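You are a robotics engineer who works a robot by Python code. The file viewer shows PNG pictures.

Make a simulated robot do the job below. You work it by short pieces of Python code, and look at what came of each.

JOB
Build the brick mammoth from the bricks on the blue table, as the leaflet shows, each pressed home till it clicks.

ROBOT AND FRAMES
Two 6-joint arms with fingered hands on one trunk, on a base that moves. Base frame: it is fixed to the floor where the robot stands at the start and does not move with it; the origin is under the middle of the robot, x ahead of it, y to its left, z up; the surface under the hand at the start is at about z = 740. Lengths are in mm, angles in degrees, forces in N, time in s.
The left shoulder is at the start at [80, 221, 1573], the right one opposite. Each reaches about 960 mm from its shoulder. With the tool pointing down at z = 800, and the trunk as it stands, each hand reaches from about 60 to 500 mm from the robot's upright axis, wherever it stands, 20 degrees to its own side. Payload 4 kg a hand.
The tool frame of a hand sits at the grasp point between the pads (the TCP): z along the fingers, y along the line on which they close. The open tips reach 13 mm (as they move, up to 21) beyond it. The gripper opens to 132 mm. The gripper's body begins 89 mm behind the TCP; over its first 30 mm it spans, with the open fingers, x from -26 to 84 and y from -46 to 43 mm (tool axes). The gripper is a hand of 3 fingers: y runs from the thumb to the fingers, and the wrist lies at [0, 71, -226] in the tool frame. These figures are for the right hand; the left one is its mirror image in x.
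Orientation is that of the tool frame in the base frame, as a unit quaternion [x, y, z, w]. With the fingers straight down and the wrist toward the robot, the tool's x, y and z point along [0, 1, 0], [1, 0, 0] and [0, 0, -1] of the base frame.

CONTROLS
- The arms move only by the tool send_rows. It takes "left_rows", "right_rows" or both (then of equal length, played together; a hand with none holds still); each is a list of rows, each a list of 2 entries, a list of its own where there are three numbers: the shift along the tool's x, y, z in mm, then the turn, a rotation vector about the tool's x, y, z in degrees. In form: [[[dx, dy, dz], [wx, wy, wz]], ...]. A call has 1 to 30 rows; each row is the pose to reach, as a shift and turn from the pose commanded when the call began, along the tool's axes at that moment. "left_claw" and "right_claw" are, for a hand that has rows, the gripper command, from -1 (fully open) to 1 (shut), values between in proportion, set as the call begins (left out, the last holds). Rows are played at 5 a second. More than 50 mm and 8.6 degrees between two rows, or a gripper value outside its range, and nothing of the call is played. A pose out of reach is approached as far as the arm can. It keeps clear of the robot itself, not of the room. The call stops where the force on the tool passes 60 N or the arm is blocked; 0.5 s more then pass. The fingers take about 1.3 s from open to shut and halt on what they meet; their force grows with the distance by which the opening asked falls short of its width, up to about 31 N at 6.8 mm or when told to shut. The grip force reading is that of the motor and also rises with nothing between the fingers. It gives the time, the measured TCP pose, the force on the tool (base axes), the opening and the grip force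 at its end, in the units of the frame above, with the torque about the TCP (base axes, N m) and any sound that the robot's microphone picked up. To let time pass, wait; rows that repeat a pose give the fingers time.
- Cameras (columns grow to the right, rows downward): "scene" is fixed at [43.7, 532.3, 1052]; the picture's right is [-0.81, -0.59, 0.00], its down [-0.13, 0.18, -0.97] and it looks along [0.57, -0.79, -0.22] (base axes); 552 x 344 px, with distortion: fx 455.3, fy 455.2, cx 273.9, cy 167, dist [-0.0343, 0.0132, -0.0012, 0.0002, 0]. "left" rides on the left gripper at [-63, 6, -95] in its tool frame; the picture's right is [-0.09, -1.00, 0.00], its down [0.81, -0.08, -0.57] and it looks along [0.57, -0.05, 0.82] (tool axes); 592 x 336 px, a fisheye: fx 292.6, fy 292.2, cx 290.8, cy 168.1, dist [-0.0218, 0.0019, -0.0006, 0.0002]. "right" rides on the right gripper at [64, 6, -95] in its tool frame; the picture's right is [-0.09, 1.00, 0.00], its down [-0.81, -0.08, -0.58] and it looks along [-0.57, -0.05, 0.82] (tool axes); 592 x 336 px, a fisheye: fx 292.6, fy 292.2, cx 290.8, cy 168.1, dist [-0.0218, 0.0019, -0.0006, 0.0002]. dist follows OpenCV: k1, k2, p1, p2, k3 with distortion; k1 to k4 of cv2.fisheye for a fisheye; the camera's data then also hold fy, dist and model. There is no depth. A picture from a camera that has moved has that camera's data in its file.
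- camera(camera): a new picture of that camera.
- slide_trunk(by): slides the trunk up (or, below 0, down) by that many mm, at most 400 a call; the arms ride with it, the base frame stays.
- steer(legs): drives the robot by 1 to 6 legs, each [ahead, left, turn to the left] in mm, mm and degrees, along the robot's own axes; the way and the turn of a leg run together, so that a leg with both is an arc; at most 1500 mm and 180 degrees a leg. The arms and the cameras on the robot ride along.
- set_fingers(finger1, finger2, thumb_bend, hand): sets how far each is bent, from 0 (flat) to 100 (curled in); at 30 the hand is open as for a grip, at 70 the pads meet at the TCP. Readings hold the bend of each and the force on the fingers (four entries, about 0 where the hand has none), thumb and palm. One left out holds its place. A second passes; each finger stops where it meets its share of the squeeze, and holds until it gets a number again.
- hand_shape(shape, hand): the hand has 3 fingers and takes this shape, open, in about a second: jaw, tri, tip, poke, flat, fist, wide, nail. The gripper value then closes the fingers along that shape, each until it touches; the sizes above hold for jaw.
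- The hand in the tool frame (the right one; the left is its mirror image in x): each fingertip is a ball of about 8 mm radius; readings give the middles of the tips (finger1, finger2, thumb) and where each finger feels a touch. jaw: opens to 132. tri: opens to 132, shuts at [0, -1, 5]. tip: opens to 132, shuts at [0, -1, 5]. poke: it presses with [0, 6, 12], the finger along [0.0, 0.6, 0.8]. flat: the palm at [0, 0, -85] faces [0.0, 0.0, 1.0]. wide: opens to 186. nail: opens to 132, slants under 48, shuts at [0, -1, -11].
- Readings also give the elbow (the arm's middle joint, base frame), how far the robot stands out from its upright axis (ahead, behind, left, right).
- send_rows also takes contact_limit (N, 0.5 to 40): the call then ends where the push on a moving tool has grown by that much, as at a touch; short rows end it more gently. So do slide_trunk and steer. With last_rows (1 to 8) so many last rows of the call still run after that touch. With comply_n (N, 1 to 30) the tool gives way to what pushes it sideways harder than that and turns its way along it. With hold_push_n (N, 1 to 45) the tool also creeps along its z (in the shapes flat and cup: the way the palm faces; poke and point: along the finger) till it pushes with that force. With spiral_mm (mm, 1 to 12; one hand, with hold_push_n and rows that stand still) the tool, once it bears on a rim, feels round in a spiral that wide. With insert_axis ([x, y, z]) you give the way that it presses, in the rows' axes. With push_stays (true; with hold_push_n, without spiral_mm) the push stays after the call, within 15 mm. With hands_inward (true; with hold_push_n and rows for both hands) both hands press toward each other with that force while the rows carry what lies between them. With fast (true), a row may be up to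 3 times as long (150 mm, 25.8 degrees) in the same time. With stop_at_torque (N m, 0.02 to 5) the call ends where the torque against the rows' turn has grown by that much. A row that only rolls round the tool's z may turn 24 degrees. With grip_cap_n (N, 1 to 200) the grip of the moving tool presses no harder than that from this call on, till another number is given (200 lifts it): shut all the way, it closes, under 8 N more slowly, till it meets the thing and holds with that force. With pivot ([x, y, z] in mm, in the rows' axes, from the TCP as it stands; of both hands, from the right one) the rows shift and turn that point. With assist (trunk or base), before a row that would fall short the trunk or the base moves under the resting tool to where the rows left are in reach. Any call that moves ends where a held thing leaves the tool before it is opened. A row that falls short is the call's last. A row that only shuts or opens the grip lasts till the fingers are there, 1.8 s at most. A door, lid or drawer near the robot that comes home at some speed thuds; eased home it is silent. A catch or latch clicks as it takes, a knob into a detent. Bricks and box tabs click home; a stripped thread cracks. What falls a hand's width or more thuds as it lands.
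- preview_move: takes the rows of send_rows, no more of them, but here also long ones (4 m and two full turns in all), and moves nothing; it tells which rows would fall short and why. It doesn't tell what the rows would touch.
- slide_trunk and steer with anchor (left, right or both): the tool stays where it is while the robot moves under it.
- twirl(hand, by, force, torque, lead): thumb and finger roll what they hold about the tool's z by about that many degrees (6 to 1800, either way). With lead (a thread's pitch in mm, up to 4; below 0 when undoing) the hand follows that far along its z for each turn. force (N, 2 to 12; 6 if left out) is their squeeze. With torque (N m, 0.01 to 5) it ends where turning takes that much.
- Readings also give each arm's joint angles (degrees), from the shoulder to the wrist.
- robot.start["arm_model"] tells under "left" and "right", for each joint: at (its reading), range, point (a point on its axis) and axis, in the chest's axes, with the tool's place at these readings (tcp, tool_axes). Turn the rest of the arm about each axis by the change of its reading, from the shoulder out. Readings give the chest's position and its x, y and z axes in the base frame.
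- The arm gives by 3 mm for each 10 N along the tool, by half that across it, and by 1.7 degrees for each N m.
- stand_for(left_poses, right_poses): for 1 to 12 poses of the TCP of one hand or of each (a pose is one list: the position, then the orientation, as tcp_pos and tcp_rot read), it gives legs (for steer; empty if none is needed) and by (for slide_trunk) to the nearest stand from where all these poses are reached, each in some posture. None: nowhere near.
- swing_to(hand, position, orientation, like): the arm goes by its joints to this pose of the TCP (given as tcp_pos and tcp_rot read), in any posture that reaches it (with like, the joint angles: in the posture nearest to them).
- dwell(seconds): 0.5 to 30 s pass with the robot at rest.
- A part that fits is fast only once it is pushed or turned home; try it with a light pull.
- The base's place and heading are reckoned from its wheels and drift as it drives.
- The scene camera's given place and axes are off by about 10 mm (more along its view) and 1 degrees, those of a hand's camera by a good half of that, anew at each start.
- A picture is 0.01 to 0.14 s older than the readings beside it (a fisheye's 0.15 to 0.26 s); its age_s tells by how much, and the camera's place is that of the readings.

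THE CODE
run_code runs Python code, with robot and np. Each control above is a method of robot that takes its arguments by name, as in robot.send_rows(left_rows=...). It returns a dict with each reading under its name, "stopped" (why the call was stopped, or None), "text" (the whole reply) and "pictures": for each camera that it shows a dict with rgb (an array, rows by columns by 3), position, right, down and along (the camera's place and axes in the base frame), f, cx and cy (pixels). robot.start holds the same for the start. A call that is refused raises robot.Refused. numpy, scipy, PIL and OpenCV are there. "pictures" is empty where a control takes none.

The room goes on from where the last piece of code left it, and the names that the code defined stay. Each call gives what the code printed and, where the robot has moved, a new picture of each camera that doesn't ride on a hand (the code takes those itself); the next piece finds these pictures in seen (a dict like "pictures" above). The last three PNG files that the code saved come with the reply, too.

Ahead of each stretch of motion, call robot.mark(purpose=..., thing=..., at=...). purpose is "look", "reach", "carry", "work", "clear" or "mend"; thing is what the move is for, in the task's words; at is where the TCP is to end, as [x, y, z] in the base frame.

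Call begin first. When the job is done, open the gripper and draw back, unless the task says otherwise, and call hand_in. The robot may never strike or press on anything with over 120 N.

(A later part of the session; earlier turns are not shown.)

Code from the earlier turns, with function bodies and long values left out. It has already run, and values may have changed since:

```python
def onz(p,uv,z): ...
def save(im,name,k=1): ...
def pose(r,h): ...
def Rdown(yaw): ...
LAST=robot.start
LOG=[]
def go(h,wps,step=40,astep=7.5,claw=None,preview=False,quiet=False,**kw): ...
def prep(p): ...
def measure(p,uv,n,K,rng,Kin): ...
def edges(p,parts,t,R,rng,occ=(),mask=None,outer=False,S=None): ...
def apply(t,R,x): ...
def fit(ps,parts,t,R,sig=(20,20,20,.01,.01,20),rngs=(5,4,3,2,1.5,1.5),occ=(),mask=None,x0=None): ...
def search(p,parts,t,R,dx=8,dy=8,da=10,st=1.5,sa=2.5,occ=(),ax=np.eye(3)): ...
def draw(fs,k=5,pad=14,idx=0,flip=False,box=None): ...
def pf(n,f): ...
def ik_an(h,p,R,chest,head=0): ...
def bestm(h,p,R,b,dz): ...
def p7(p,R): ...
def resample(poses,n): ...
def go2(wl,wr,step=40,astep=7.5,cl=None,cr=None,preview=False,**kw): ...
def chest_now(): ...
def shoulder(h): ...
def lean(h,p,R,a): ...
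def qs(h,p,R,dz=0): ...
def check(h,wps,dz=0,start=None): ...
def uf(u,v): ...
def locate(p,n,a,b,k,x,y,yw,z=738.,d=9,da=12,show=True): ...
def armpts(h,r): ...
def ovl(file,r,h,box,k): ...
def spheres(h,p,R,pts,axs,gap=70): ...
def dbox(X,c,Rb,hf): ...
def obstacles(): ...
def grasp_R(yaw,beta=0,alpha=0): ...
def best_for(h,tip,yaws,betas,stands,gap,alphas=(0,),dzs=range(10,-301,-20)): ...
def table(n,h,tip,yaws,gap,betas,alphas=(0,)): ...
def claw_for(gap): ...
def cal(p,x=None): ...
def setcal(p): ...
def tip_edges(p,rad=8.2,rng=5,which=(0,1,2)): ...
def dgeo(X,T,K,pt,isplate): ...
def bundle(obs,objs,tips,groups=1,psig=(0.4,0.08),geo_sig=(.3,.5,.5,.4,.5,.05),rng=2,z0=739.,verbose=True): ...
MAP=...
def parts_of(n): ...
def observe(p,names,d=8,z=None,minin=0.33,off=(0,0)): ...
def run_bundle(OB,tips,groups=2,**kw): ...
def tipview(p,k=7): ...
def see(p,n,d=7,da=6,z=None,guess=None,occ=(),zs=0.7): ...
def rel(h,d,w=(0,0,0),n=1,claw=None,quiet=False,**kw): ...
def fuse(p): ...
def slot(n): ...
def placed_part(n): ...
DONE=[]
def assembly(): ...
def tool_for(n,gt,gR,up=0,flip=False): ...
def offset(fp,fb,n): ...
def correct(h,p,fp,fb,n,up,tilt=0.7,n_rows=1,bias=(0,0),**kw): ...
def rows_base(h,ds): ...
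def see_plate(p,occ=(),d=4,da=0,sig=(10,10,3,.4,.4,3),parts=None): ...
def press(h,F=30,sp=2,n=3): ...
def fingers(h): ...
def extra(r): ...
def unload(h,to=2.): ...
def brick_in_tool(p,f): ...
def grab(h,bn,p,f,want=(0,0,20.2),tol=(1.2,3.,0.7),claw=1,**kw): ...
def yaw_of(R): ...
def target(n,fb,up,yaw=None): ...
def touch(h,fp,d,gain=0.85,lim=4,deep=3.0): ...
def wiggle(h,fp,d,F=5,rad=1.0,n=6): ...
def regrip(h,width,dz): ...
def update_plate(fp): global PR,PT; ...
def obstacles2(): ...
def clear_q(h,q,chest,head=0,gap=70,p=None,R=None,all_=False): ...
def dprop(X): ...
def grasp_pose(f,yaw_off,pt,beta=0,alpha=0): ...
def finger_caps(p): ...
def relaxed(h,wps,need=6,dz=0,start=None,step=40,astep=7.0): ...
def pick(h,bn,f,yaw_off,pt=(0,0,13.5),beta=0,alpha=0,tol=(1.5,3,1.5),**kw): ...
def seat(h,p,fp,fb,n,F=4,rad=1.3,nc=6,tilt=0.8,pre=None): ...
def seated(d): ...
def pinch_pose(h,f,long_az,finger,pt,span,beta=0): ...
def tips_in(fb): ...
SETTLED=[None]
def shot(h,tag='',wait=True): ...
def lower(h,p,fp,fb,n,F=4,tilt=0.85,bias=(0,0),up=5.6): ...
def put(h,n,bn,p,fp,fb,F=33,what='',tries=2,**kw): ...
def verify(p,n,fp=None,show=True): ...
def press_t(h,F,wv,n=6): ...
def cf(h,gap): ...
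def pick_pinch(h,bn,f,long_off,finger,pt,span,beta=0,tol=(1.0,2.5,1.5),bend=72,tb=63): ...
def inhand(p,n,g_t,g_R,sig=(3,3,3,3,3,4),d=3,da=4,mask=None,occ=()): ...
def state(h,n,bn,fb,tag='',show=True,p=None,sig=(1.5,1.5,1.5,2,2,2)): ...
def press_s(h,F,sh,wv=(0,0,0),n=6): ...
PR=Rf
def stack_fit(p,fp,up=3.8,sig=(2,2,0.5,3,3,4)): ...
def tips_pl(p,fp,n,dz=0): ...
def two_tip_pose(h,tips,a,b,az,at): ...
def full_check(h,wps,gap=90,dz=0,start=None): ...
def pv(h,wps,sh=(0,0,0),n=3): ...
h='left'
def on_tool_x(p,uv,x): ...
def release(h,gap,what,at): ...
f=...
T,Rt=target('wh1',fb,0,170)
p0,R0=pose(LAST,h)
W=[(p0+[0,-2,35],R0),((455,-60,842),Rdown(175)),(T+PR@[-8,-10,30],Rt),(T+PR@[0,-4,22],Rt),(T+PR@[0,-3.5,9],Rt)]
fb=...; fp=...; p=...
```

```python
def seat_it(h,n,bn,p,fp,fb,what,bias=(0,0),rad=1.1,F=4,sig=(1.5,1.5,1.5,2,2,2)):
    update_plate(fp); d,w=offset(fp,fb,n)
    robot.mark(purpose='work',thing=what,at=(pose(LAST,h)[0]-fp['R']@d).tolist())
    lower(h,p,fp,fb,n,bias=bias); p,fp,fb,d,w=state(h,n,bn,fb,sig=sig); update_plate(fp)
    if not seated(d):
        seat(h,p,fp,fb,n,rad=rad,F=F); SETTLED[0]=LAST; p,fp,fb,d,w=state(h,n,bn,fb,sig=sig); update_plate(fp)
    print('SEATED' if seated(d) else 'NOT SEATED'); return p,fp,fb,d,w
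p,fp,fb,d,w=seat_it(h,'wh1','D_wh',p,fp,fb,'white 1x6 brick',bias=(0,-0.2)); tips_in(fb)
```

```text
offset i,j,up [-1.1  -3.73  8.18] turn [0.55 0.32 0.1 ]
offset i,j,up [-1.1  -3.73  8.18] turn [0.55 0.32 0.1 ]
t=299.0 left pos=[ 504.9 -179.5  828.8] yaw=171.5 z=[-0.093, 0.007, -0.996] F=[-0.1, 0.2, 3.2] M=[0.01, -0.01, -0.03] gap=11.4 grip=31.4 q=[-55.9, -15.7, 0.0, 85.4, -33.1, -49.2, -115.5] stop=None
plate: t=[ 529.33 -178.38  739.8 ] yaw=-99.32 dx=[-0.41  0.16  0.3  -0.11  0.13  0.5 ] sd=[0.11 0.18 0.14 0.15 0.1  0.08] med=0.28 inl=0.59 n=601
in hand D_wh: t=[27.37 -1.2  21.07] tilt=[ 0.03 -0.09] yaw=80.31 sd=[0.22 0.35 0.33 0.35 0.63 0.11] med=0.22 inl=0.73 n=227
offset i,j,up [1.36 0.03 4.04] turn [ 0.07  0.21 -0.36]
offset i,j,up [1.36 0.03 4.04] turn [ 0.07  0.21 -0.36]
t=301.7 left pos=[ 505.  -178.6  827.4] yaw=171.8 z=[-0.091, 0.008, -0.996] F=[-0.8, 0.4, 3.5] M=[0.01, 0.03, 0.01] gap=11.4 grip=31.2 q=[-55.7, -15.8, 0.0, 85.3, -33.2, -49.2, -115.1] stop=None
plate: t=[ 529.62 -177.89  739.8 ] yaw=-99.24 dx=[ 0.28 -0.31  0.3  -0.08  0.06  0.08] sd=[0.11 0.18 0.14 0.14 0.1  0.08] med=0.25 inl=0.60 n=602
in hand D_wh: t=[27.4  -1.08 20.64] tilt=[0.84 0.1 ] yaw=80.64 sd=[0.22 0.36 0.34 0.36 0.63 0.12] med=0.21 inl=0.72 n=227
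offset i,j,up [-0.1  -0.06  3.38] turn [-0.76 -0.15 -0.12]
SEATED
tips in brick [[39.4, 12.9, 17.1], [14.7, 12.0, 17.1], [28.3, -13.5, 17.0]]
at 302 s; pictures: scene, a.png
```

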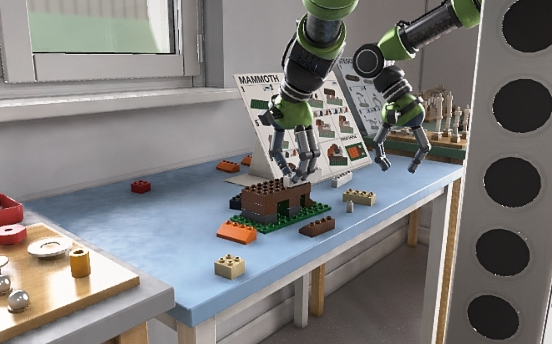

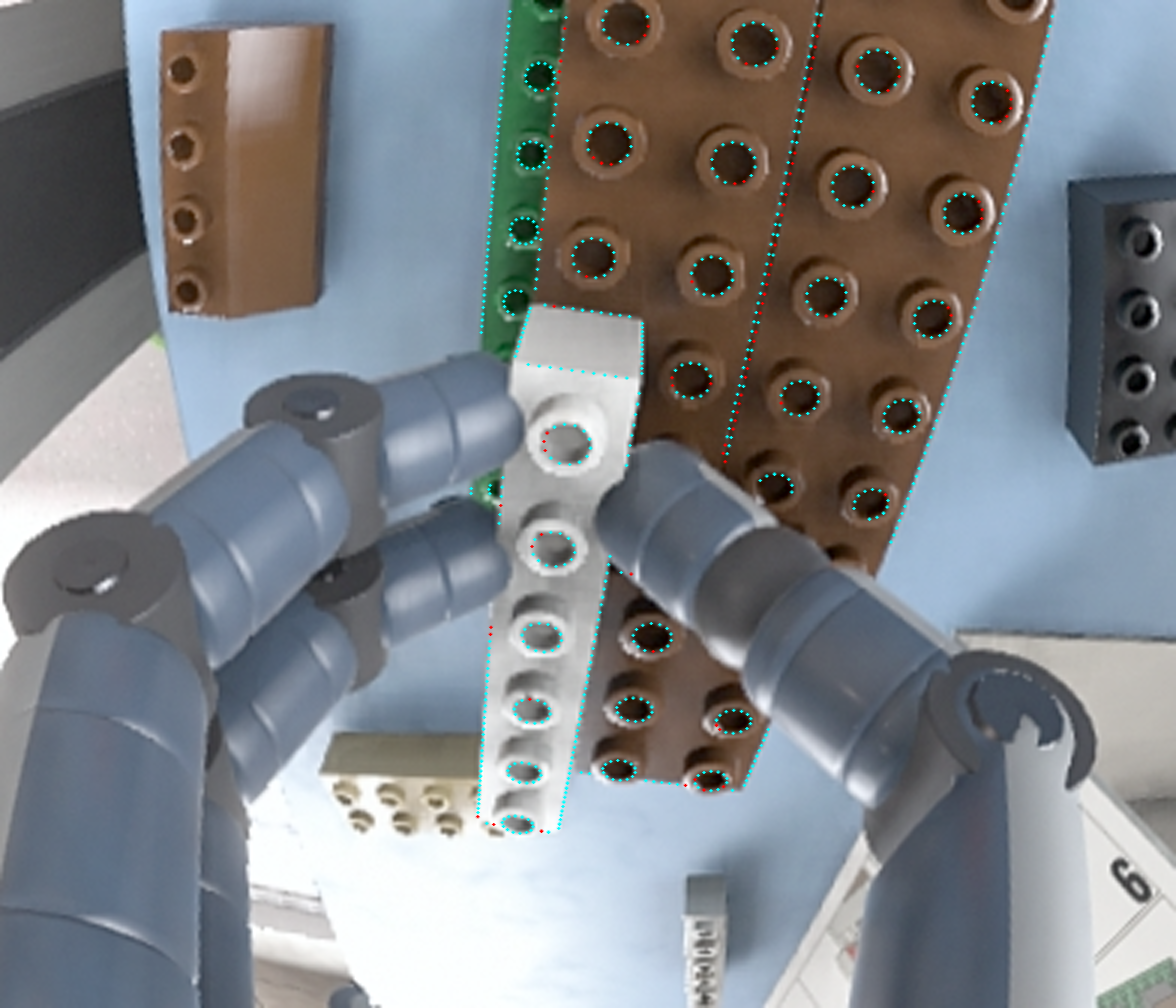

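```python
r=press_s(h,22,[0,0,0],PR@[0,1.2,0])
p,fp,fb,d,w=state(h,'wh1','D_wh',fb); tips_in(fb)
```

```text
t=303.2 left pos=[ 507.1 -179.1  823. ] yaw=171.9 z=[-0.089, 0.023, -0.996] F=[0.0, 2.3, 19.5] M=[0.02, 0.06, 0.01] gap=12.7 grip=31.4 q=[-56.2, -15.0, 0.0, 83.7, -34.2, -49.5, -114.4] stop=None
   > heard: click
   tips [[-12.2, 12.3, 4.5], [11.1, 13.4, 4.9], [0.1, -12.2, 1.8]] bend [68.0, 68.0, 66.0] ff [18.9, 17.9, 0.1, 0.1, 35.9, 0.0] touch [[-11.6, 8.3, 5.2], [11.9, 8.5, 3.6], [0.1, -7.1, 2.6]]
plate: t=[ 530.48 -177.72  739.75] yaw=-99.27 dx=[ 0.06  0.17  0.25  0.1   0.25 -0.03] sd=[0.11 0.17 0.13 0.13 0.1  0.08] med=0.25 inl=0.58 n=634
in hand D_wh: t=[27.02 -0.73 19.23] tilt=[ 0.19 -0.61] yaw=80.74 sd=[0.23 0.47 0.42 0.39 0.6  0.12] med=0.21 inl=0.68 n=183
offset i,j,up [-0.39  0.1   0.12] turn [-0.02  0.52  0.01]
tips in brick [[39.0, 12.4, 15.8], [15.7, 13.1, 15.5], [27.1, -12.4, 16.4]]
at 303 s; pictures: scene, a.png
```

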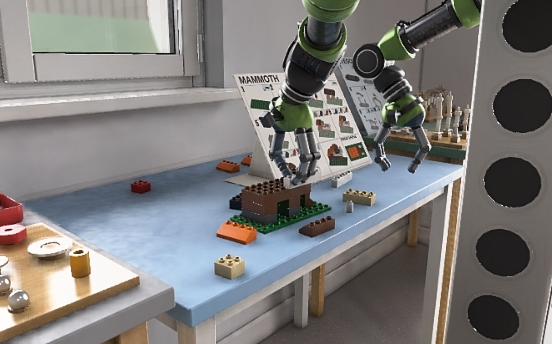

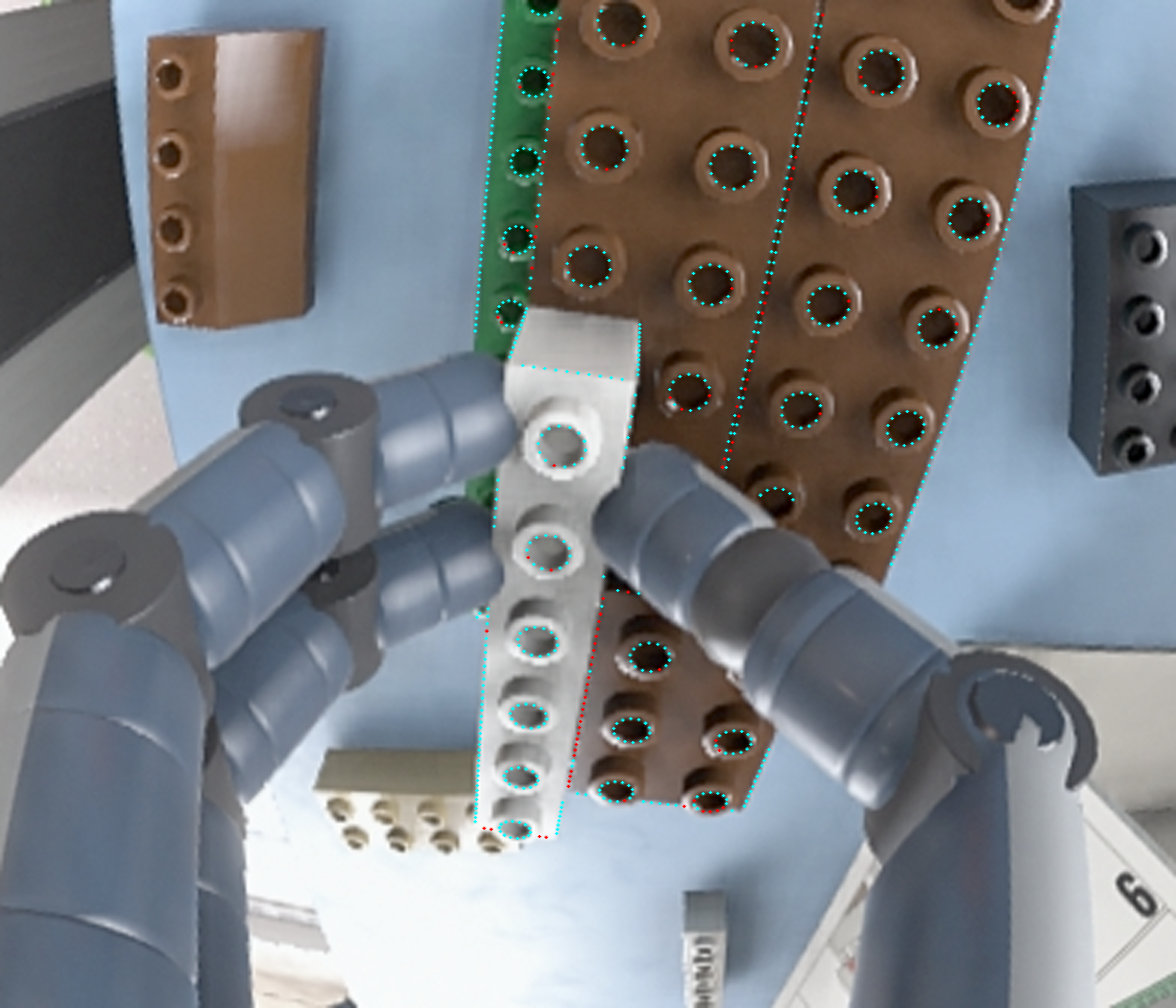

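```python
DONE.append('wh1'); update_plate(fp)
release(h,28,'white 1x6 brick',[505,-175,850])
p0,R0=pose(LAST,h); r=go(h,[(p0+[0,1,26],R0)]); extra(r)
p=shot(h,'after_wh1'); fp,fv=verify(p,'wh1'); update_plate(fp)
WL=[((485,-60,845),Rdown(215)),((455,60,815),Rdown(265)),((451,73,798),Rdown(271))]
WR=[((480,-428,812),Rdown(6)),((543,-432,796),Rdown(4.3))]
print(full_check('left',WL,46),full_check('right',WR,30))
r=go2(WL,WR,preview=True)
```

```text
t=304.1 left pos=[ 505.1 -178.9  824.2] yaw=172.0 z=[-0.092, 0.023, -0.995] F=[0.7, -0.8, 4.2] M=[0.03, 0.04, -0.04] gap=12.5 grip=30.9 q=[-56.2, -15.1, 0.0, 84.1, -33.9, -49.9, -114.8] stop=None
t=306.5 left pos=[ 503.4 -175.3  849.7] yaw=172.0 z=[-0.092, 0.026, -0.995] F=[1.2, -0.4, -0.4] M=[0.01, 0.01, -0.03] gap=27.4 grip=0.0 q=[-56.2, -17.3, 0.0, 90.6, -32.1, -53.4, -117.7] stop=None
plate: t=[ 531.01 -177.84  739.7 ] yaw=-98.87 dx=[-0.27 -0.12  0.2  -0.06  0.05  0.4 ] sd=[0.09 0.17 0.18 0.13 0.09 0.06] med=0.25 inl=0.61 n=787
wh1 med 0.22 inl 0.69 sd [0.28 0.52 0.57 0.45 0.74 0.13] offset i,j,up [-0.78  0.2   0.77] turn [ 0.49  0.71 -0.06]
left 48/144le 46/162le 44/182le 43/202le 41/222le 40/233le 39/225gr 38/205gr 38/185gr 37/166gr 37/148gr 37/129gr 37/112gr 38/94gr 39/85gr | last q [-12. -27.   0.  86. -41. -74. -61.]
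right 12/154fo 10/120fo 9/84le 10/48le 11/29le | last q [   3.   -5.    0.   68.   -5. -103.   -7.]
True True
15 every row is in reach
left fingertips at the last pose, as now bent (base frame): [[442.0, 49.0, 790.0], [465.0, 49.0, 791.0], [453.0, 94.0, 792.0]]
right fingertips at the last pose, as now bent (base frame): [[570.0, -417.0, 790.0], [573.0, -441.0, 790.0], [515.0, -433.0, 791.0]]
at 307 s; pictures: scene, a.png
```

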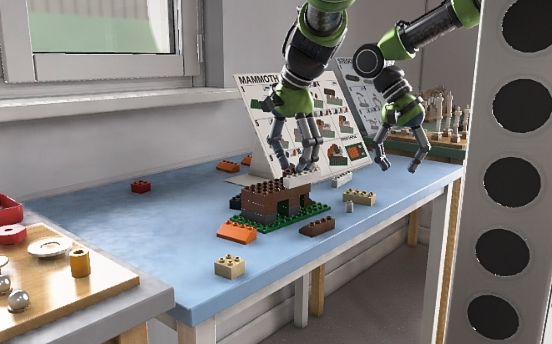

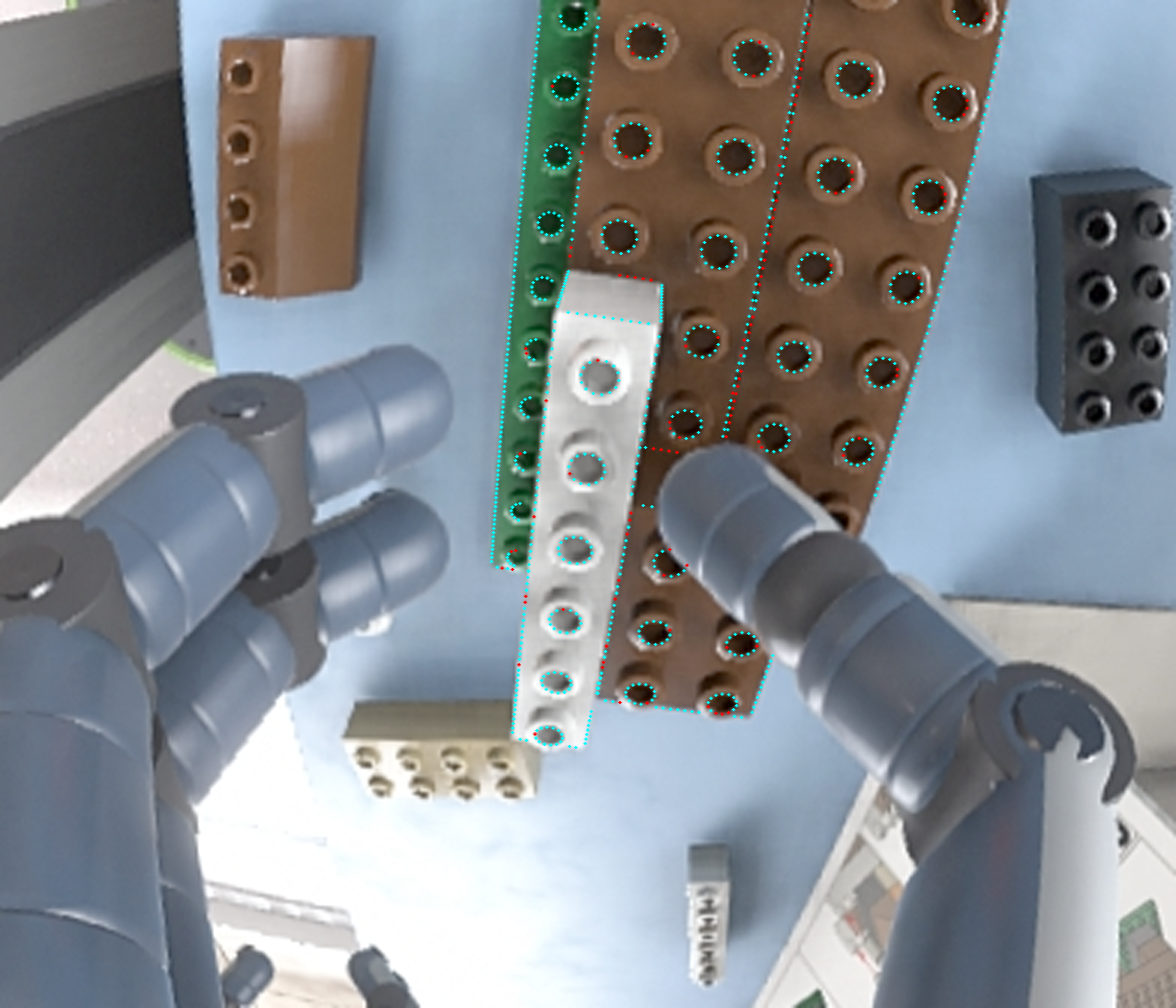

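```python
print([(L['t'],[l for l in L['text'].split('\n') if 'heard' in l]) for L in LOG if 'heard' in L['text']])
def keep(r):
    global LAST
    LAST=r; LOG.append({k:v for k,v in r.items() if k!='pictures'})
    for l in r['text'].split('\n'):
        if 'heard' in l: print('   !!',r['t'],l)
    return r
robot.mark(purpose='reach',thing='second white 1x6 brick',at=[544,-432,761])
r=go2(WL,WR,cl=cf('left',46),cr=cf('right',30)); extra(r)
h='right'; p=shot(h,'over_H'); f=see(p,'H_wh'); save(draw(f,2,box=(0,0,592,336)),'a.png')
```

```text
[(59.8, ['heard: click']), (85.7, ['heard: click']), (117.4, ['heard: click']), (133.1, ['heard: click']), (151.8, ['heard: click']), (172.7, ['heard: click']), (194.0, ['heard: click']), (222.4, ['heard: click']), (244.9, ['heard: click, pop']), (262.6, ['heard: click']), (284.3, ['heard: click']), (303.2, ['heard: click'])]
t=310.5 left pos=[455.3  70.8 797.2] yaw=-89.4 z=[0.002, -0.002, -1.0] F=[-0.6, -0.3, 0.3] M=[-0.02, 0.01, 0.01] gap=45.1 grip=0.1 q=[-12.3, -26.6, 0.0, 85.5, -40.6, -73.8, -60.4] stop=None
t=310.5 right pos=[ 543.2 -432.2  796.8] yaw=4.5 z=[0.001, 0.001, -1.0] F=[0.0, 0.1, -0.7] M=[-0.03, 0.03, 0.0] gap=29.9 grip=0.1 q=[3.0, -5.5, 0.0, 69.1, -4.7, -103.1, -6.4] stop=None
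H_wh: t=[ 544.47 -459.39  740.26] yaw=-85.78 dx=[ 0.5   0.16  0.76  0.   -0.1  -0.03] sd=[0.07 0.28 0.4  0.18 0.18 0.13] med=0.28 inl=0.60 n=335
at 311 s; pictures: scene, a.png
```

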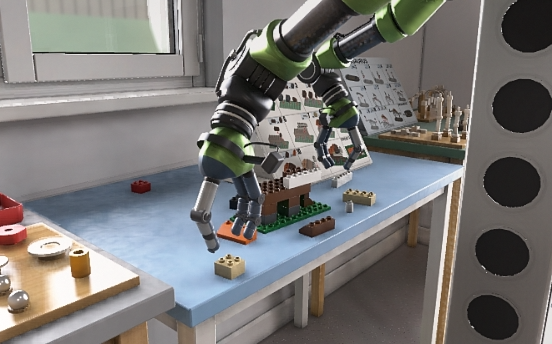

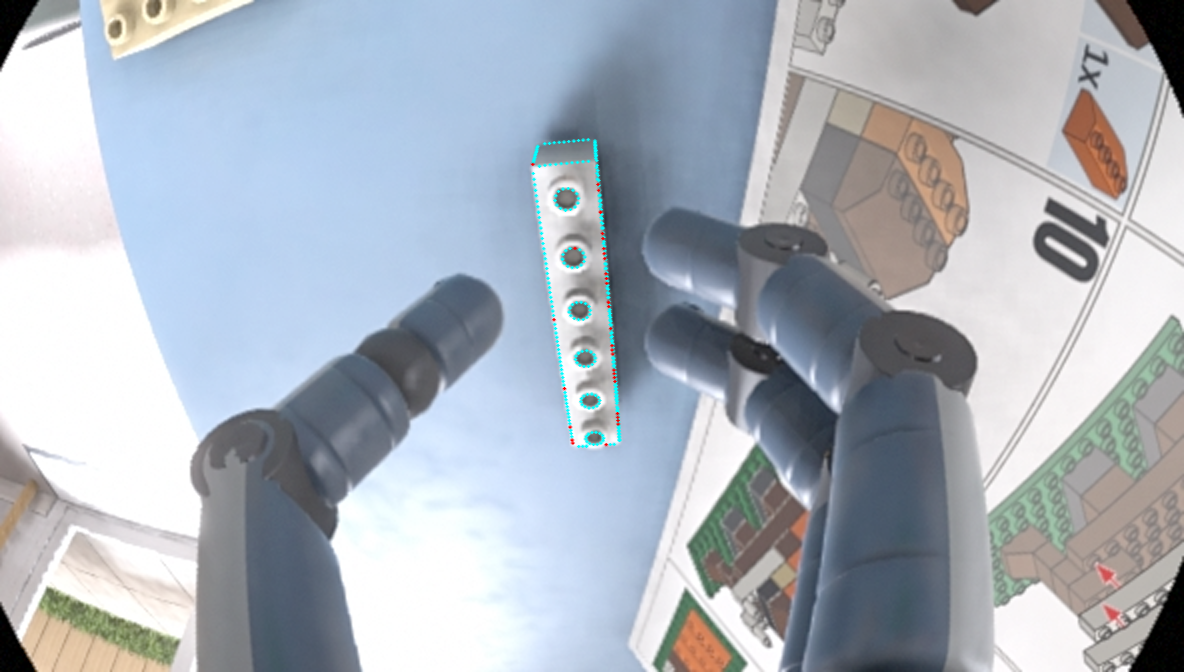

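```python
print('leaflet foot',onz(p,np.array([(755/2,150/2),(690/2,410/2)]),742).round(0))
fb=pick('right','H_wh',f,90,pt=(-27.5,0,17.0),alpha=-3,tol=(1.0,2.5,1.0)); tips_in(fb)
T,Rt=target('wh2',fb,0,-10); p0,R0=pose(LAST,h)
W=[(p0+[-3,2,35],R0),((545,-370,842),Rdown(0)),(T+PR@[6,14,32],Rt),(T+PR@[0,4,22],Rt),(T+PR@[0,3.5,9],Rt)]
full_check(h,W,16)
```

```text
leaflet foot [[ 593. -413.  742.]
 [ 582. -509.  742.]]
t=312.1 right pos=[ 542.3 -432.6  760.6] yaw=4.0 z=[0.049, 0.0, -0.999] F=[0.4, 1.6, 0.4] M=[-0.01, 0.02, 0.02] gap=29.9 grip=0.1 q=[3.5, -3.7, 0.0, 60.6, -4.3, -93.7, -5.8] stop=None
H_wh: t=[ 544.53 -458.61  740.47] yaw=-85.85 dx=[ 0.05  0.77  0.97  0.04 -0.01 -0.08] sd=[0.09 0.32 0.35 0.18 0.19 0.11] med=0.28 inl=0.65 n=258
want [-27.5   -0.89  21.98]
brick in tool [-26.09  -0.97  20.17]
t=313.1 right pos=[ 542.6 -430.9  762. ] yaw=4.0 z=[0.049, 0.0, -0.999] F=[-0.7, -0.2, -0.2] M=[0.0, -0.02, -0.03] gap=29.9 grip=0.1 q=[3.0, -3.9, 0.0, 61.1, -4.1, -94.0, -5.4] stop=None
t=314.6 right pos=[ 542.7 -430.8  762.1] yaw=4.0 z=[0.049, 0.0, -0.999] F=[0.4, -0.8, -0.3] M=[0.0, 0.01, -0.01] gap=11.5 grip=31.2 q=[3.0, -3.9, 0.0, 61.1, -4.0, -94.1, -5.4] stop=None
   tips [[11.7, 11.9, 4.3], [-11.0, 11.3, 5.0], [-0.9, -14.1, 3.2]] bend [68.0, 68.0, 65.0] ff [14.9, 15.5, 0.1, 0.1, 30.2, 0.0] touch [[12.5, 6.9, 4.9], [-10.8, 6.5, 4.6], [0.2, -8.6, 2.9]]
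in hand H_wh: t=[-28.59  -3.49  20.91] tilt=[ 2.64 -0.04] yaw=-87.04 sd=[0.24 0.45 0.44 0.41 0.71 0.15] med=0.29 inl=0.55 n=226
tips in brick [[-40.6, 13.1, 17.7], [-17.9, 12.9, 17.1], [-27.6, -12.7, 16.4]]
target [ 555.22 -184.91  824.46] -7.9
right 17/29le 11/44le 6/55le 3/61le 5/62le 7/62le 9/63le 12/75le 15/94le 18/92le | last q [-37.   2.   0.  68.  24. -96.  43.]
at 315 s; pictures: scene, b.png
```

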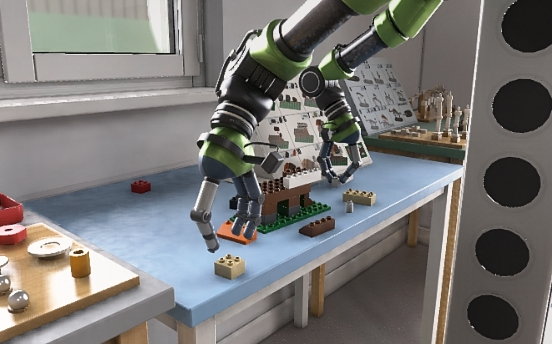

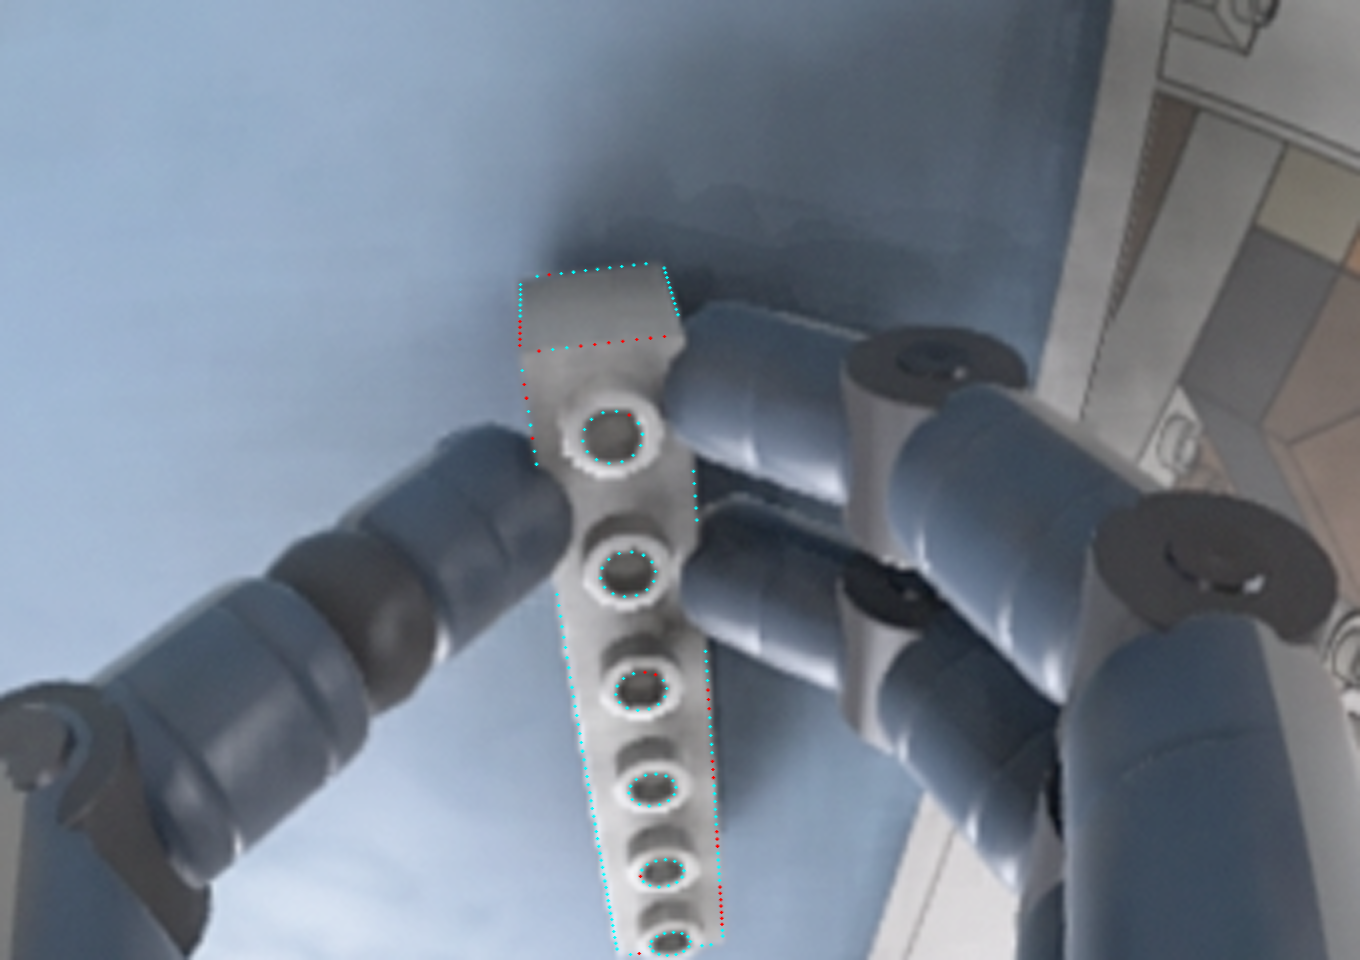

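```python
robot.mark(purpose='carry',thing='second white 1x6 brick',at=T.tolist())
W=[(p0+[-3,2,32],R0),((552,-340,836),Rt),(T+PR@[10,14,30],Rt),(T+PR@[0,4,22],Rt),(T+PR@[0,3.5,9],Rt)]
if full_check(h,W,16):
    r=go(h,W); extra(r)
    p,fp,fb,d,w=state(h,'wh2','H_wh',fb); tips_in(fb)
```

```text
right 16/30le 12/42le 11/50le 10/55le 11/57le 12/59le 13/69le 15/92le 18/92le | last q [-37.   2.   0.  68.  24. -96.  43.]
t=317.6 right pos=[ 556.6 -183.8  833. ] yaw=-7.7 z=[0.097, -0.016, -0.995] F=[0.6, -0.3, -0.5] M=[-0.01, 0.0, 0.01] gap=11.6 grip=31.2 q=[-37.9, 1.8, 0.0, 69.2, 24.0, -96.1, 43.2] stop=None
plate: t=[ 530.21 -177.23  739.76] yaw=-99.06 dx=[-0.   -0.19  0.26  0.12  0.24 -0.19] sd=[0.12 0.19 0.15 0.14 0.1  0.07] med=0.23 inl=0.53 n=751
in hand H_wh: t=[-28.39  -3.42  20.88] tilt=[ 0.05 -0.54] yaw=-98.35 sd=[0.23 0.38 0.39 0.38 0.67 0.13] med=0.30 inl=0.60 n=227
offset i,j,up [-1.29  2.06  7.5 ] turn [0.12 0.44 0.71]
tips in brick [[-40.5, 13.1, 17.5], [-15.9, 12.9, 17.1], [-27.5, -12.7, 16.2]]
at 318 s; pictures: scene, a.png
```

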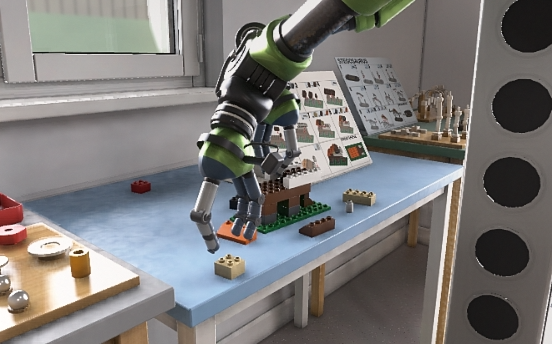

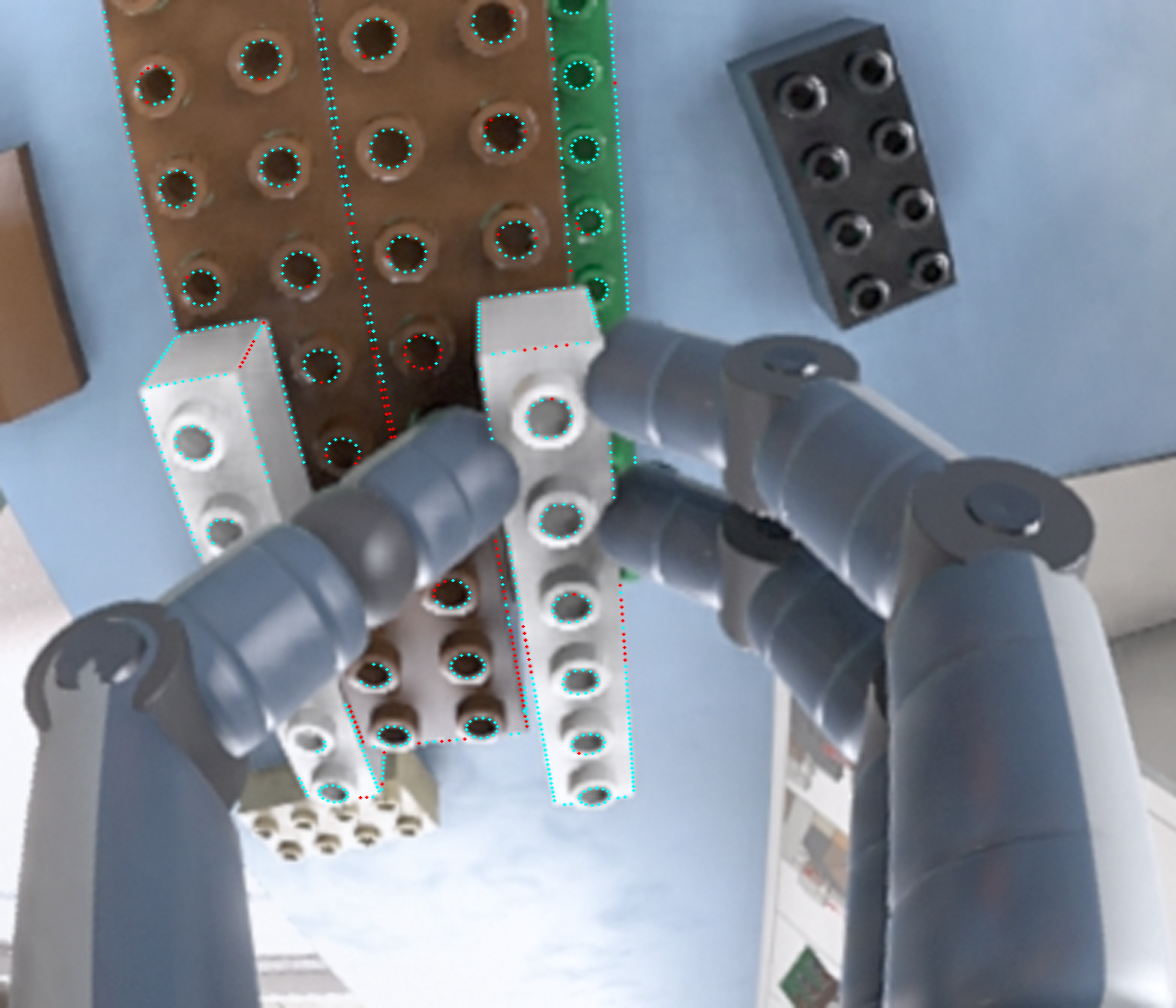

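```python
p,fp,fb,d,w=seat_it(h,'wh2','H_wh',p,fp,fb,'second white 1x6 brick',bias=(-0.3,0.2))
if seated(d):
    r=press_s(h,22,[0,0,0],PR@[0,1.0,0])
    p,fp,fb,d,w=state(h,'wh2','H_wh',fb); tips_in(fb)
```

```text
offset i,j,up [-1.29  2.06  7.5 ] turn [0.12 0.44 0.71]
offset i,j,up [-1.29  2.06  7.5 ] turn [0.12 0.44 0.71]
t=319.1 right pos=[ 555.9 -184.4  830.4] yaw=-8.7 z=[0.09, -0.025, -0.996] F=[-0.6, 0.1, -1.0] M=[-0.02, 0.0, -0.01] gap=11.6 grip=30.7 q=[-38.0, 1.9, 0.0, 68.6, 24.2, -95.5, 44.2] stop=None
plate: t=[ 531.18 -177.25  739.75] yaw=-99.06 dx=[-0.63 -0.01  0.25  0.1   0.25 -0.  ] sd=[0.11 0.18 0.14 0.14 0.1  0.08] med=0.23 inl=0.55 n=718
in hand H_wh: t=[-28.32  -3.41  20.84] tilt=[ 0.22 -0.11] yaw=-99.37 sd=[0.25 0.4  0.4  0.39 0.71 0.13] med=0.28 inl=0.64 n=227
offset i,j,up [0.28 0.21 5.34] turn [ 0.02  0.01 -0.31]
offset i,j,up [0.28 0.21 5.34] turn [ 0.02  0.01 -0.31]
t=321.8 right pos=[ 555.5 -184.4  828.2] yaw=-8.2 z=[0.09, -0.028, -0.996] F=[0.0, -0.8, 4.2] M=[-0.04, 0.05, 0.03] gap=12.0 grip=31.3 q=[-38.1, 2.2, 0.0, 67.8, 24.1, -95.2, 43.7] stop=None
plate: t=[ 530.25 -177.85  739.74] yaw=-99.16 dx=[-0.13  0.19  0.24  0.07  0.31 -0.1 ] sd=[0.12 0.18 0.14 0.14 0.1  0.08] med=0.24 inl=0.54 n=716
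in hand H_wh: t=[-28.57  -3.52  20.42] tilt=[0.17 0.47] yaw=-98.92 sd=[0.24 0.37 0.37 0.37 0.67 0.13] med=0.21 inl=0.64 n=225
offset i,j,up [-0.34  0.07  3.61] turn [ 0.23 -0.52  0.23]
SEATED
   !! 323.2 heard: click
t=323.2 right pos=[ 555.2 -184.3  824.2] yaw=-8.2 z=[0.096, -0.007, -0.995] F=[-1.9, -1.9, 20.9] M=[-0.04, -0.02, 0.02] gap=12.4 grip=30.6 q=[-37.7, 2.1, 0.0, 67.0, 24.5, -94.0, 42.4] stop=None
   > heard: click
   tips [[12.4, 11.8, 4.5], [-12.3, 11.7, 5.1], [-0.1, -14.0, 2.1]] bend [68.0, 68.0, 65.0] ff [17.1, 17.8, 0.1, 0.0, 35.8, 0.0] touch [[11.8, 6.7, 4.3], [-11.3, 6.0, 4.6], [0.2, -8.3, 2.3]]
plate: t=[ 530.58 -177.13  740.63] yaw=-99.13 dx=[0.34 0.72 1.13 0.11 0.24 0.03] sd=[0.11 0.16 0.13 0.12 0.1  0.07] med=0.25 inl=0.54 n=732
in hand H_wh: t=[-28.37  -3.13  18.9 ] tilt=[-0.55 -0.37] yaw=-99.03 sd=[0.24 0.55 0.5  0.44 0.64 0.14] med=0.23 inl=0.58 n=184
offset i,j,up [-0.82  0.12  0.56] turn [0.74 0.38 0.1 ]
tips in brick [[-41.0, 13.1, 15.6], [-16.3, 13.3, 15.0], [-28.1, -12.7, 15.8]]
at 323 s; pictures: scene, a.png
```

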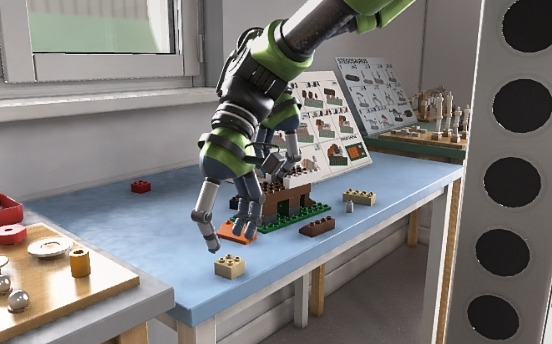

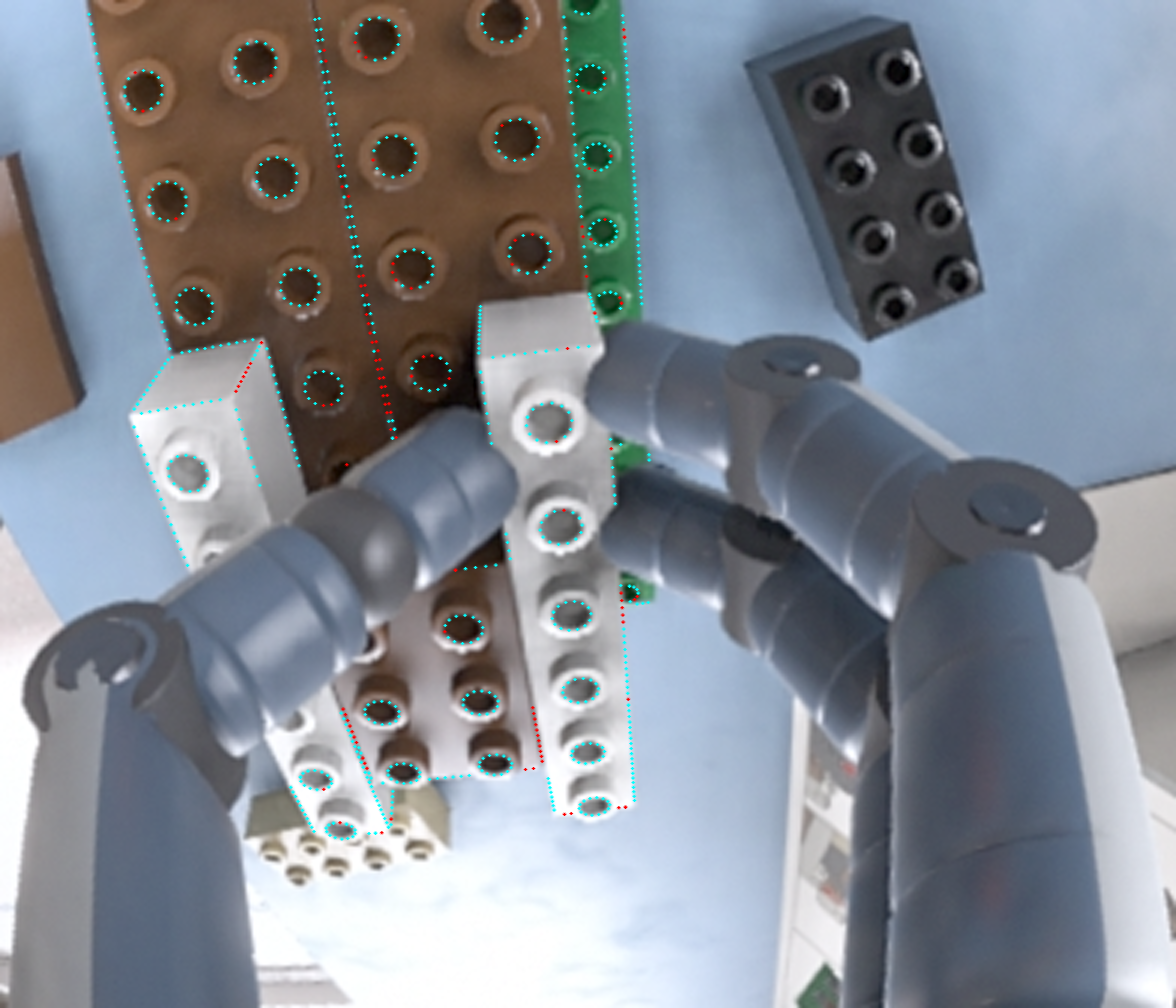

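```python
DONE.append('wh2'); update_plate(fp)
for L in LOG:
    if 88<L['t']<113.5:
        P_,R_=pose(L,'right'); print(L['t'],P_,round(yaw_of(R_)),R_[:,2].round(2),L['right_joint angles'],L['robot x, y, heading'],L['chest position'][2])
stands=[(356,-192,0.5),(380,-192,0.5),(395,-192,0.5),(356,-260,0.5),(390,-260,0.5),(390,-330,0.5),(390,-120,0.5)]
table('O','right',(863.5,-565,754),(-46.6,133.4),78,(0,),alphas=(0,-5,5))
table('M','right',(857.5,-385,752),(-8.8,171.2),76,(-15,0,15),alphas=(0,-5,5))
table('N','right',(841,-473,752),(-9.3,170.7),76,(-15,0,15),alphas=(0,-5,5))
```

```text
88.1 [ 557.  -468.6 1000.4] 100 [ 0.01 -0.   -1.  ] [-3.8, -31.3, 0.0, 126.3, -40.0, -89.9, -97.2] [278.2, -194.4, 0.3] 1574.3
90.9 [ 557.  -468.5 1000.3] 100 [ 0.01 -0.   -1.  ] [-3.8, -31.3, 0.0, 126.3, -40.0, -89.9, -97.2] [278.2, -194.4, 0.3] 1574.3
91.8 [ 556.9 -468.5 1000.3] 100 [ 0.01 -0.   -1.  ] [-3.8, -31.3, 0.0, 126.3, -40.0, -89.9, -97.2] [278.2, -194.4, 0.3] 1574.3
93.8 [ 630.3 -468.5 1001.4] 100 [ 0.01 -0.   -1.  ] [-3.8, -31.3, 0.0, 126.3, -40.0, -89.9, -97.2] [356.0, -192.5, 0.5] 1573.8
96.2 [ 832.7 -628.  1035.5] 78 [-0.14  0.03 -0.99] [19.5, 13.4, 0.0, 89.9, -41.6, -101.3, -109.6] [356.2, -192.6, 0.5] 1573.9
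97.6 [ 832.4 -628.1  985.6] 78 [-0.14  0.03 -0.99] [19.5, 13.3, 0.0, 89.8, -41.6, -101.1, -109.5] [356.2, -192.6, 0.5] 1523.4
100.4 [ 817.9 -627.3  822.9] 78 [-0.17  0.04 -0.99] [20.0, 15.9, 0.0, 58.5, -41.6, -81.0, -91.8] [356.2, -192.6, 0.5] 1523.4
101.7 [ 808.9 -625.1  759.2] 77 [-0.14  0.03 -0.99] [20.2, 20.0, 0.0, 40.7, -43.8, -69.8, -80.4] [356.2, -192.6, 0.5] 1523.4
102.2 [ 805.9 -625.2  760.5] 77 [-0.14  0.03 -0.99] [20.4, 19.4, 0.0, 41.7, -43.7, -70.0, -80.9] [356.2, -192.6, 0.5] 1523.4
104.1 [ 806.7 -625.6  760. ] 77 [-0.14  0.03 -0.99] [20.4, 19.3, 0.0, 41.9, -43.7, -70.0, -80.9] [356.2, -192.6, 0.5] 1523.4
106.4 [ 833.3 -622.9  993.3] 77 [-0.14  0.03 -0.99] [18.9, 13.6, 0.0, 90.9, -41.8, -103.4, -108.8] [356.2, -192.6, 0.5] 1523.4
107.9 [ 834.2 -622.8 1054. ] 77 [-0.14  0.03 -0.99] [18.9, 13.6, 0.0, 90.8, -41.8, -103.5, -108.9] [356.2, -192.6, 0.5] 1585.4
113.1 [ 510.5 -236.   773.6] 1 [ 0.08  0.1  -0.99] [-50.9, -16.7, 0.0, 74.9, 29.7, -80.6, 36.9] [356.2, -192.6, 0.5] 1585.2
== O right
  (356, -192, 0.5) 0:(14, 'si', -46.6, -5, -90)
  (380, -192, 0.5) 0:(14, 'si', -46.6, -5, -50)
  (395, -192, 0.5) 0:(14, 'si', -46.6, -5, -50)
  (356, -260, 0.5) 0:(15, 'si', -46.6, -5, -70)
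  (390, -260, 0.5) 0:(15, 'si', -46.6, -5, -50)
  (390, -330, 0.5) 0:(17, 'si', -46.6, -5, -30)
  (390, -120, 0.5) 0:(13, 'si', -46.6, -5, -90)
== M right
  (356, -192, 0.5) -15:(-7, 'si', -8.8, -5, -70) | 0:(2, 'si', -8.8, -5, -70) | 15:(2, 'si', -8.8, -5, -50)
  (380, -192, 0.5) -15:(-7, 'si', -8.8, -5, -50) | 0:(2, 'si', -8.8, -5, -50) | 15:(2, 'si', -8.8, -5, -30)
  (395, -192, 0.5) -15:(-7, 'si', -8.8, -5, -50) | 0:(2, 'si', -8.8, -5, -50) | 15:(2, 'si', -8.8, -5, -30)
  (356, -260, 0.5) -15:(-10, 'si', -8.8, -5, -110) | 0:(0, 'si', -8.8, -5, -50) | 15:(-1, 'si', -8.8, -5, -50)
  (390, -260, 0.5) -15:(-10, 'si', -8.8, -5, -50) | 0:(0, 'si', -8.8, -5, -30) | 15:(-1, 'si', -8.8, -5, -30)
  (390, -330, 0.5) -15:(-13, 'si', -8.8, -5, -90) | 0:(-3, 'si', -8.8, -5, -50) | 15:(-4, 'si', -8.8, -5, -30)
  (390, -120, 0.5) -15:(-4, 'si', -8.8, -5, -50) | 0:(4, 'si', -8.8, -5, -50) | 15:(0, 'si', -8.8, -5, -50)
== N right
  (356, -192, 0.5) -15:(2, 'si', -9.3, -5, -70) | 0:(10, 'si', -9.3, -5, -50) | 15:(6, 'si', -9.3, -5, -70)
  (380, -192, 0.5) -15:(2, 'si', -9.3, -5, -50) | 0:(10, 'si', -9.3, -5, -30) | 15:(6, 'si', -9.3, -5, -50)
  (395, -192, 0.5) -15:(2, 'si', -9.3, -5, -30) | 0:(9, 'si', -9.3, -5, -30) | 15:(6, 'si', -9.3, -5, -50)
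  (356, -260, 0.5) -15:(-1, 'si', -9.3, -5, -50) | 0:(9, 'si', -9.3, -5, -50) | 15:(9, 'si', -9.3, -5, -50)
  (390, -260, 0.5) -15:(-1, 'si', -9.3, -5, -50) | 0:(9, 'si', -9.3, -5, -30) | 15:(9, 'si', -9.3, -5, -30)
  (390, -330, 0.5) -15:(-5, 'si', -9.3, -5, -70) | 0:(7, 'si', -9.3, -5, -10) | 15:(11, 'si', -9.3, -5, -30)
  (390, -120, 0.5) -15:(0, 'si', -9.3, -5, -30) | 0:(6, 'si', -9.3, -5, -50) | 15:(3, 'si', -9.3, -5, -50)
at 323 s; pictures: none, as the robot has not moved
```

```python
release(h,26,'second white 1x6 brick',[480,-430,920])
p0,R0=pose(LAST,h)
W=relaxed(h,[(p0+[0,1,28],R0),((535,-290,885),Rdown(-25)),((480,-430,920),Rdown(-46))])
full_check(h,W,26); r=go(h,W,step=45); extra(r)
h='left'; p=shot(h,'over_tan22'); f=see(p,'tan22')
robot.mark(purpose='reach',thing='tan 2x2 brick',at=[451,73,762])
fb=pick('left','tan22',f,-90,pt=(0,0,17.8),alpha=-2,tol=(1.0,2.5,0.8)); tips_in(fb)
```

```text
t=324.1 right pos=[ 554.4 -184.1  824.9] yaw=-8.4 z=[0.093, -0.01, -0.996] F=[0.2, -0.6, 2.3] M=[-0.01, -0.02, 0.0] gap=12.6 grip=30.7 q=[-37.7, 1.7, 0.0, 67.8, 24.5, -94.3, 42.6] stop=None
lean [0, 0, 0, 0, 2, 4, 6, 4, 0]
right 17/96le 13/87le 9/86le 7/90le 6/103le 6/116le 5/130le 0/142le -2/146le | last q [  19.  -23.    0.  106.   20. -118.   31.]
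t=327.4 right pos=[ 481.7 -425.2  914.7] yaw=-45.1 z=[0.035, -0.001, -0.999] F=[0.4, -0.4, -0.1] M=[0.02, -0.02, -0.02] gap=25.1 grip=0.2 q=[17.4, -24.6, 0.0, 106.3, 19.9, -115.1, 30.5] stop=None
   > right hand out of reach, approached as far as the arm can: row 8 (row 8: joint 5 at its end (1 is at the shoulder); short by 7.0 mm and 2.0 degrees)
tan22: t=[450.2   72.35 739.97] yaw=0.85 dx=[ 0.11 -0.13  0.47 -0.   -0.02 -0.08] sd=[0.22 0.11 0.43 0.2  0.19 0.46] med=0.20 inl=0.66 n=180
t=329.1 left pos=[452.2  74.1 760.6] yaw=-89.1 z=[-0.004, -0.036, -0.999] F=[-0.8, -0.4, 0.0] M=[-0.02, -0.02, 0.0] gap=45.1 grip=0.1 q=[-7.8, -23.3, 0.0, 76.1, -41.7, -66.2, -59.6] stop=None
tan22: t=[451.63  72.91 739.28] yaw=0.77 dx=[ 0.43 -0.44 -0.22 -0.02 -0.03 -0.08] sd=[0.2  0.1  0.32 0.19 0.19 0.4 ] med=0.22 inl=0.62 n=176
want [ 0.   -0.62 22.79]
brick in tool [-0.83  0.26 20.99]
t=330.2 left pos=[451.   73.7 761.7] yaw=-89.0 z=[-0.002, -0.032, -0.999] F=[0.1, 0.0, 0.7] M=[-0.02, -0.01, -0.02] gap=45.1 grip=0.1 q=[-8.1, -23.6, 0.0, 76.6, -41.6, -66.6, -59.5] stop=None
t=331.7 left pos=[450.9  73.5 761.8] yaw=-89.0 z=[-0.002, -0.032, -0.999] F=[-0.5, -0.1, -0.6] M=[-0.01, 0.0, 0.01] gap=27.3 grip=31.0 q=[-8.2, -23.6, 0.0, 76.6, -41.6, -66.6, -59.5] stop=None
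   tips [[-12.0, 20.8, 5.0], [12.6, 22.2, 4.6], [0.6, -21.2, 2.5]] bend [62.0, 62.0, 62.0] ff [15.4, 14.6, 0.0, 0.0, 29.9, 0.1] touch [[-10.3, 16.8, 4.6], [11.3, 17.0, 4.8], [0.0, -15.6, 2.9]]
in hand tan22: t=[ 0.26  0.26 21.28] tilt=[-0.25 -1.07] yaw=-0.67 sd=[0.26 0.23 0.41 0.71 0.61 0.52] med=0.19 inl=0.60 n=143
tips in brick [[-11.6, -20.0, 17.4], [13.0, -20.7, 17.7], [-0.2, 22.4, 17.7]]
at 332 s; pictures: scene, b.png
```

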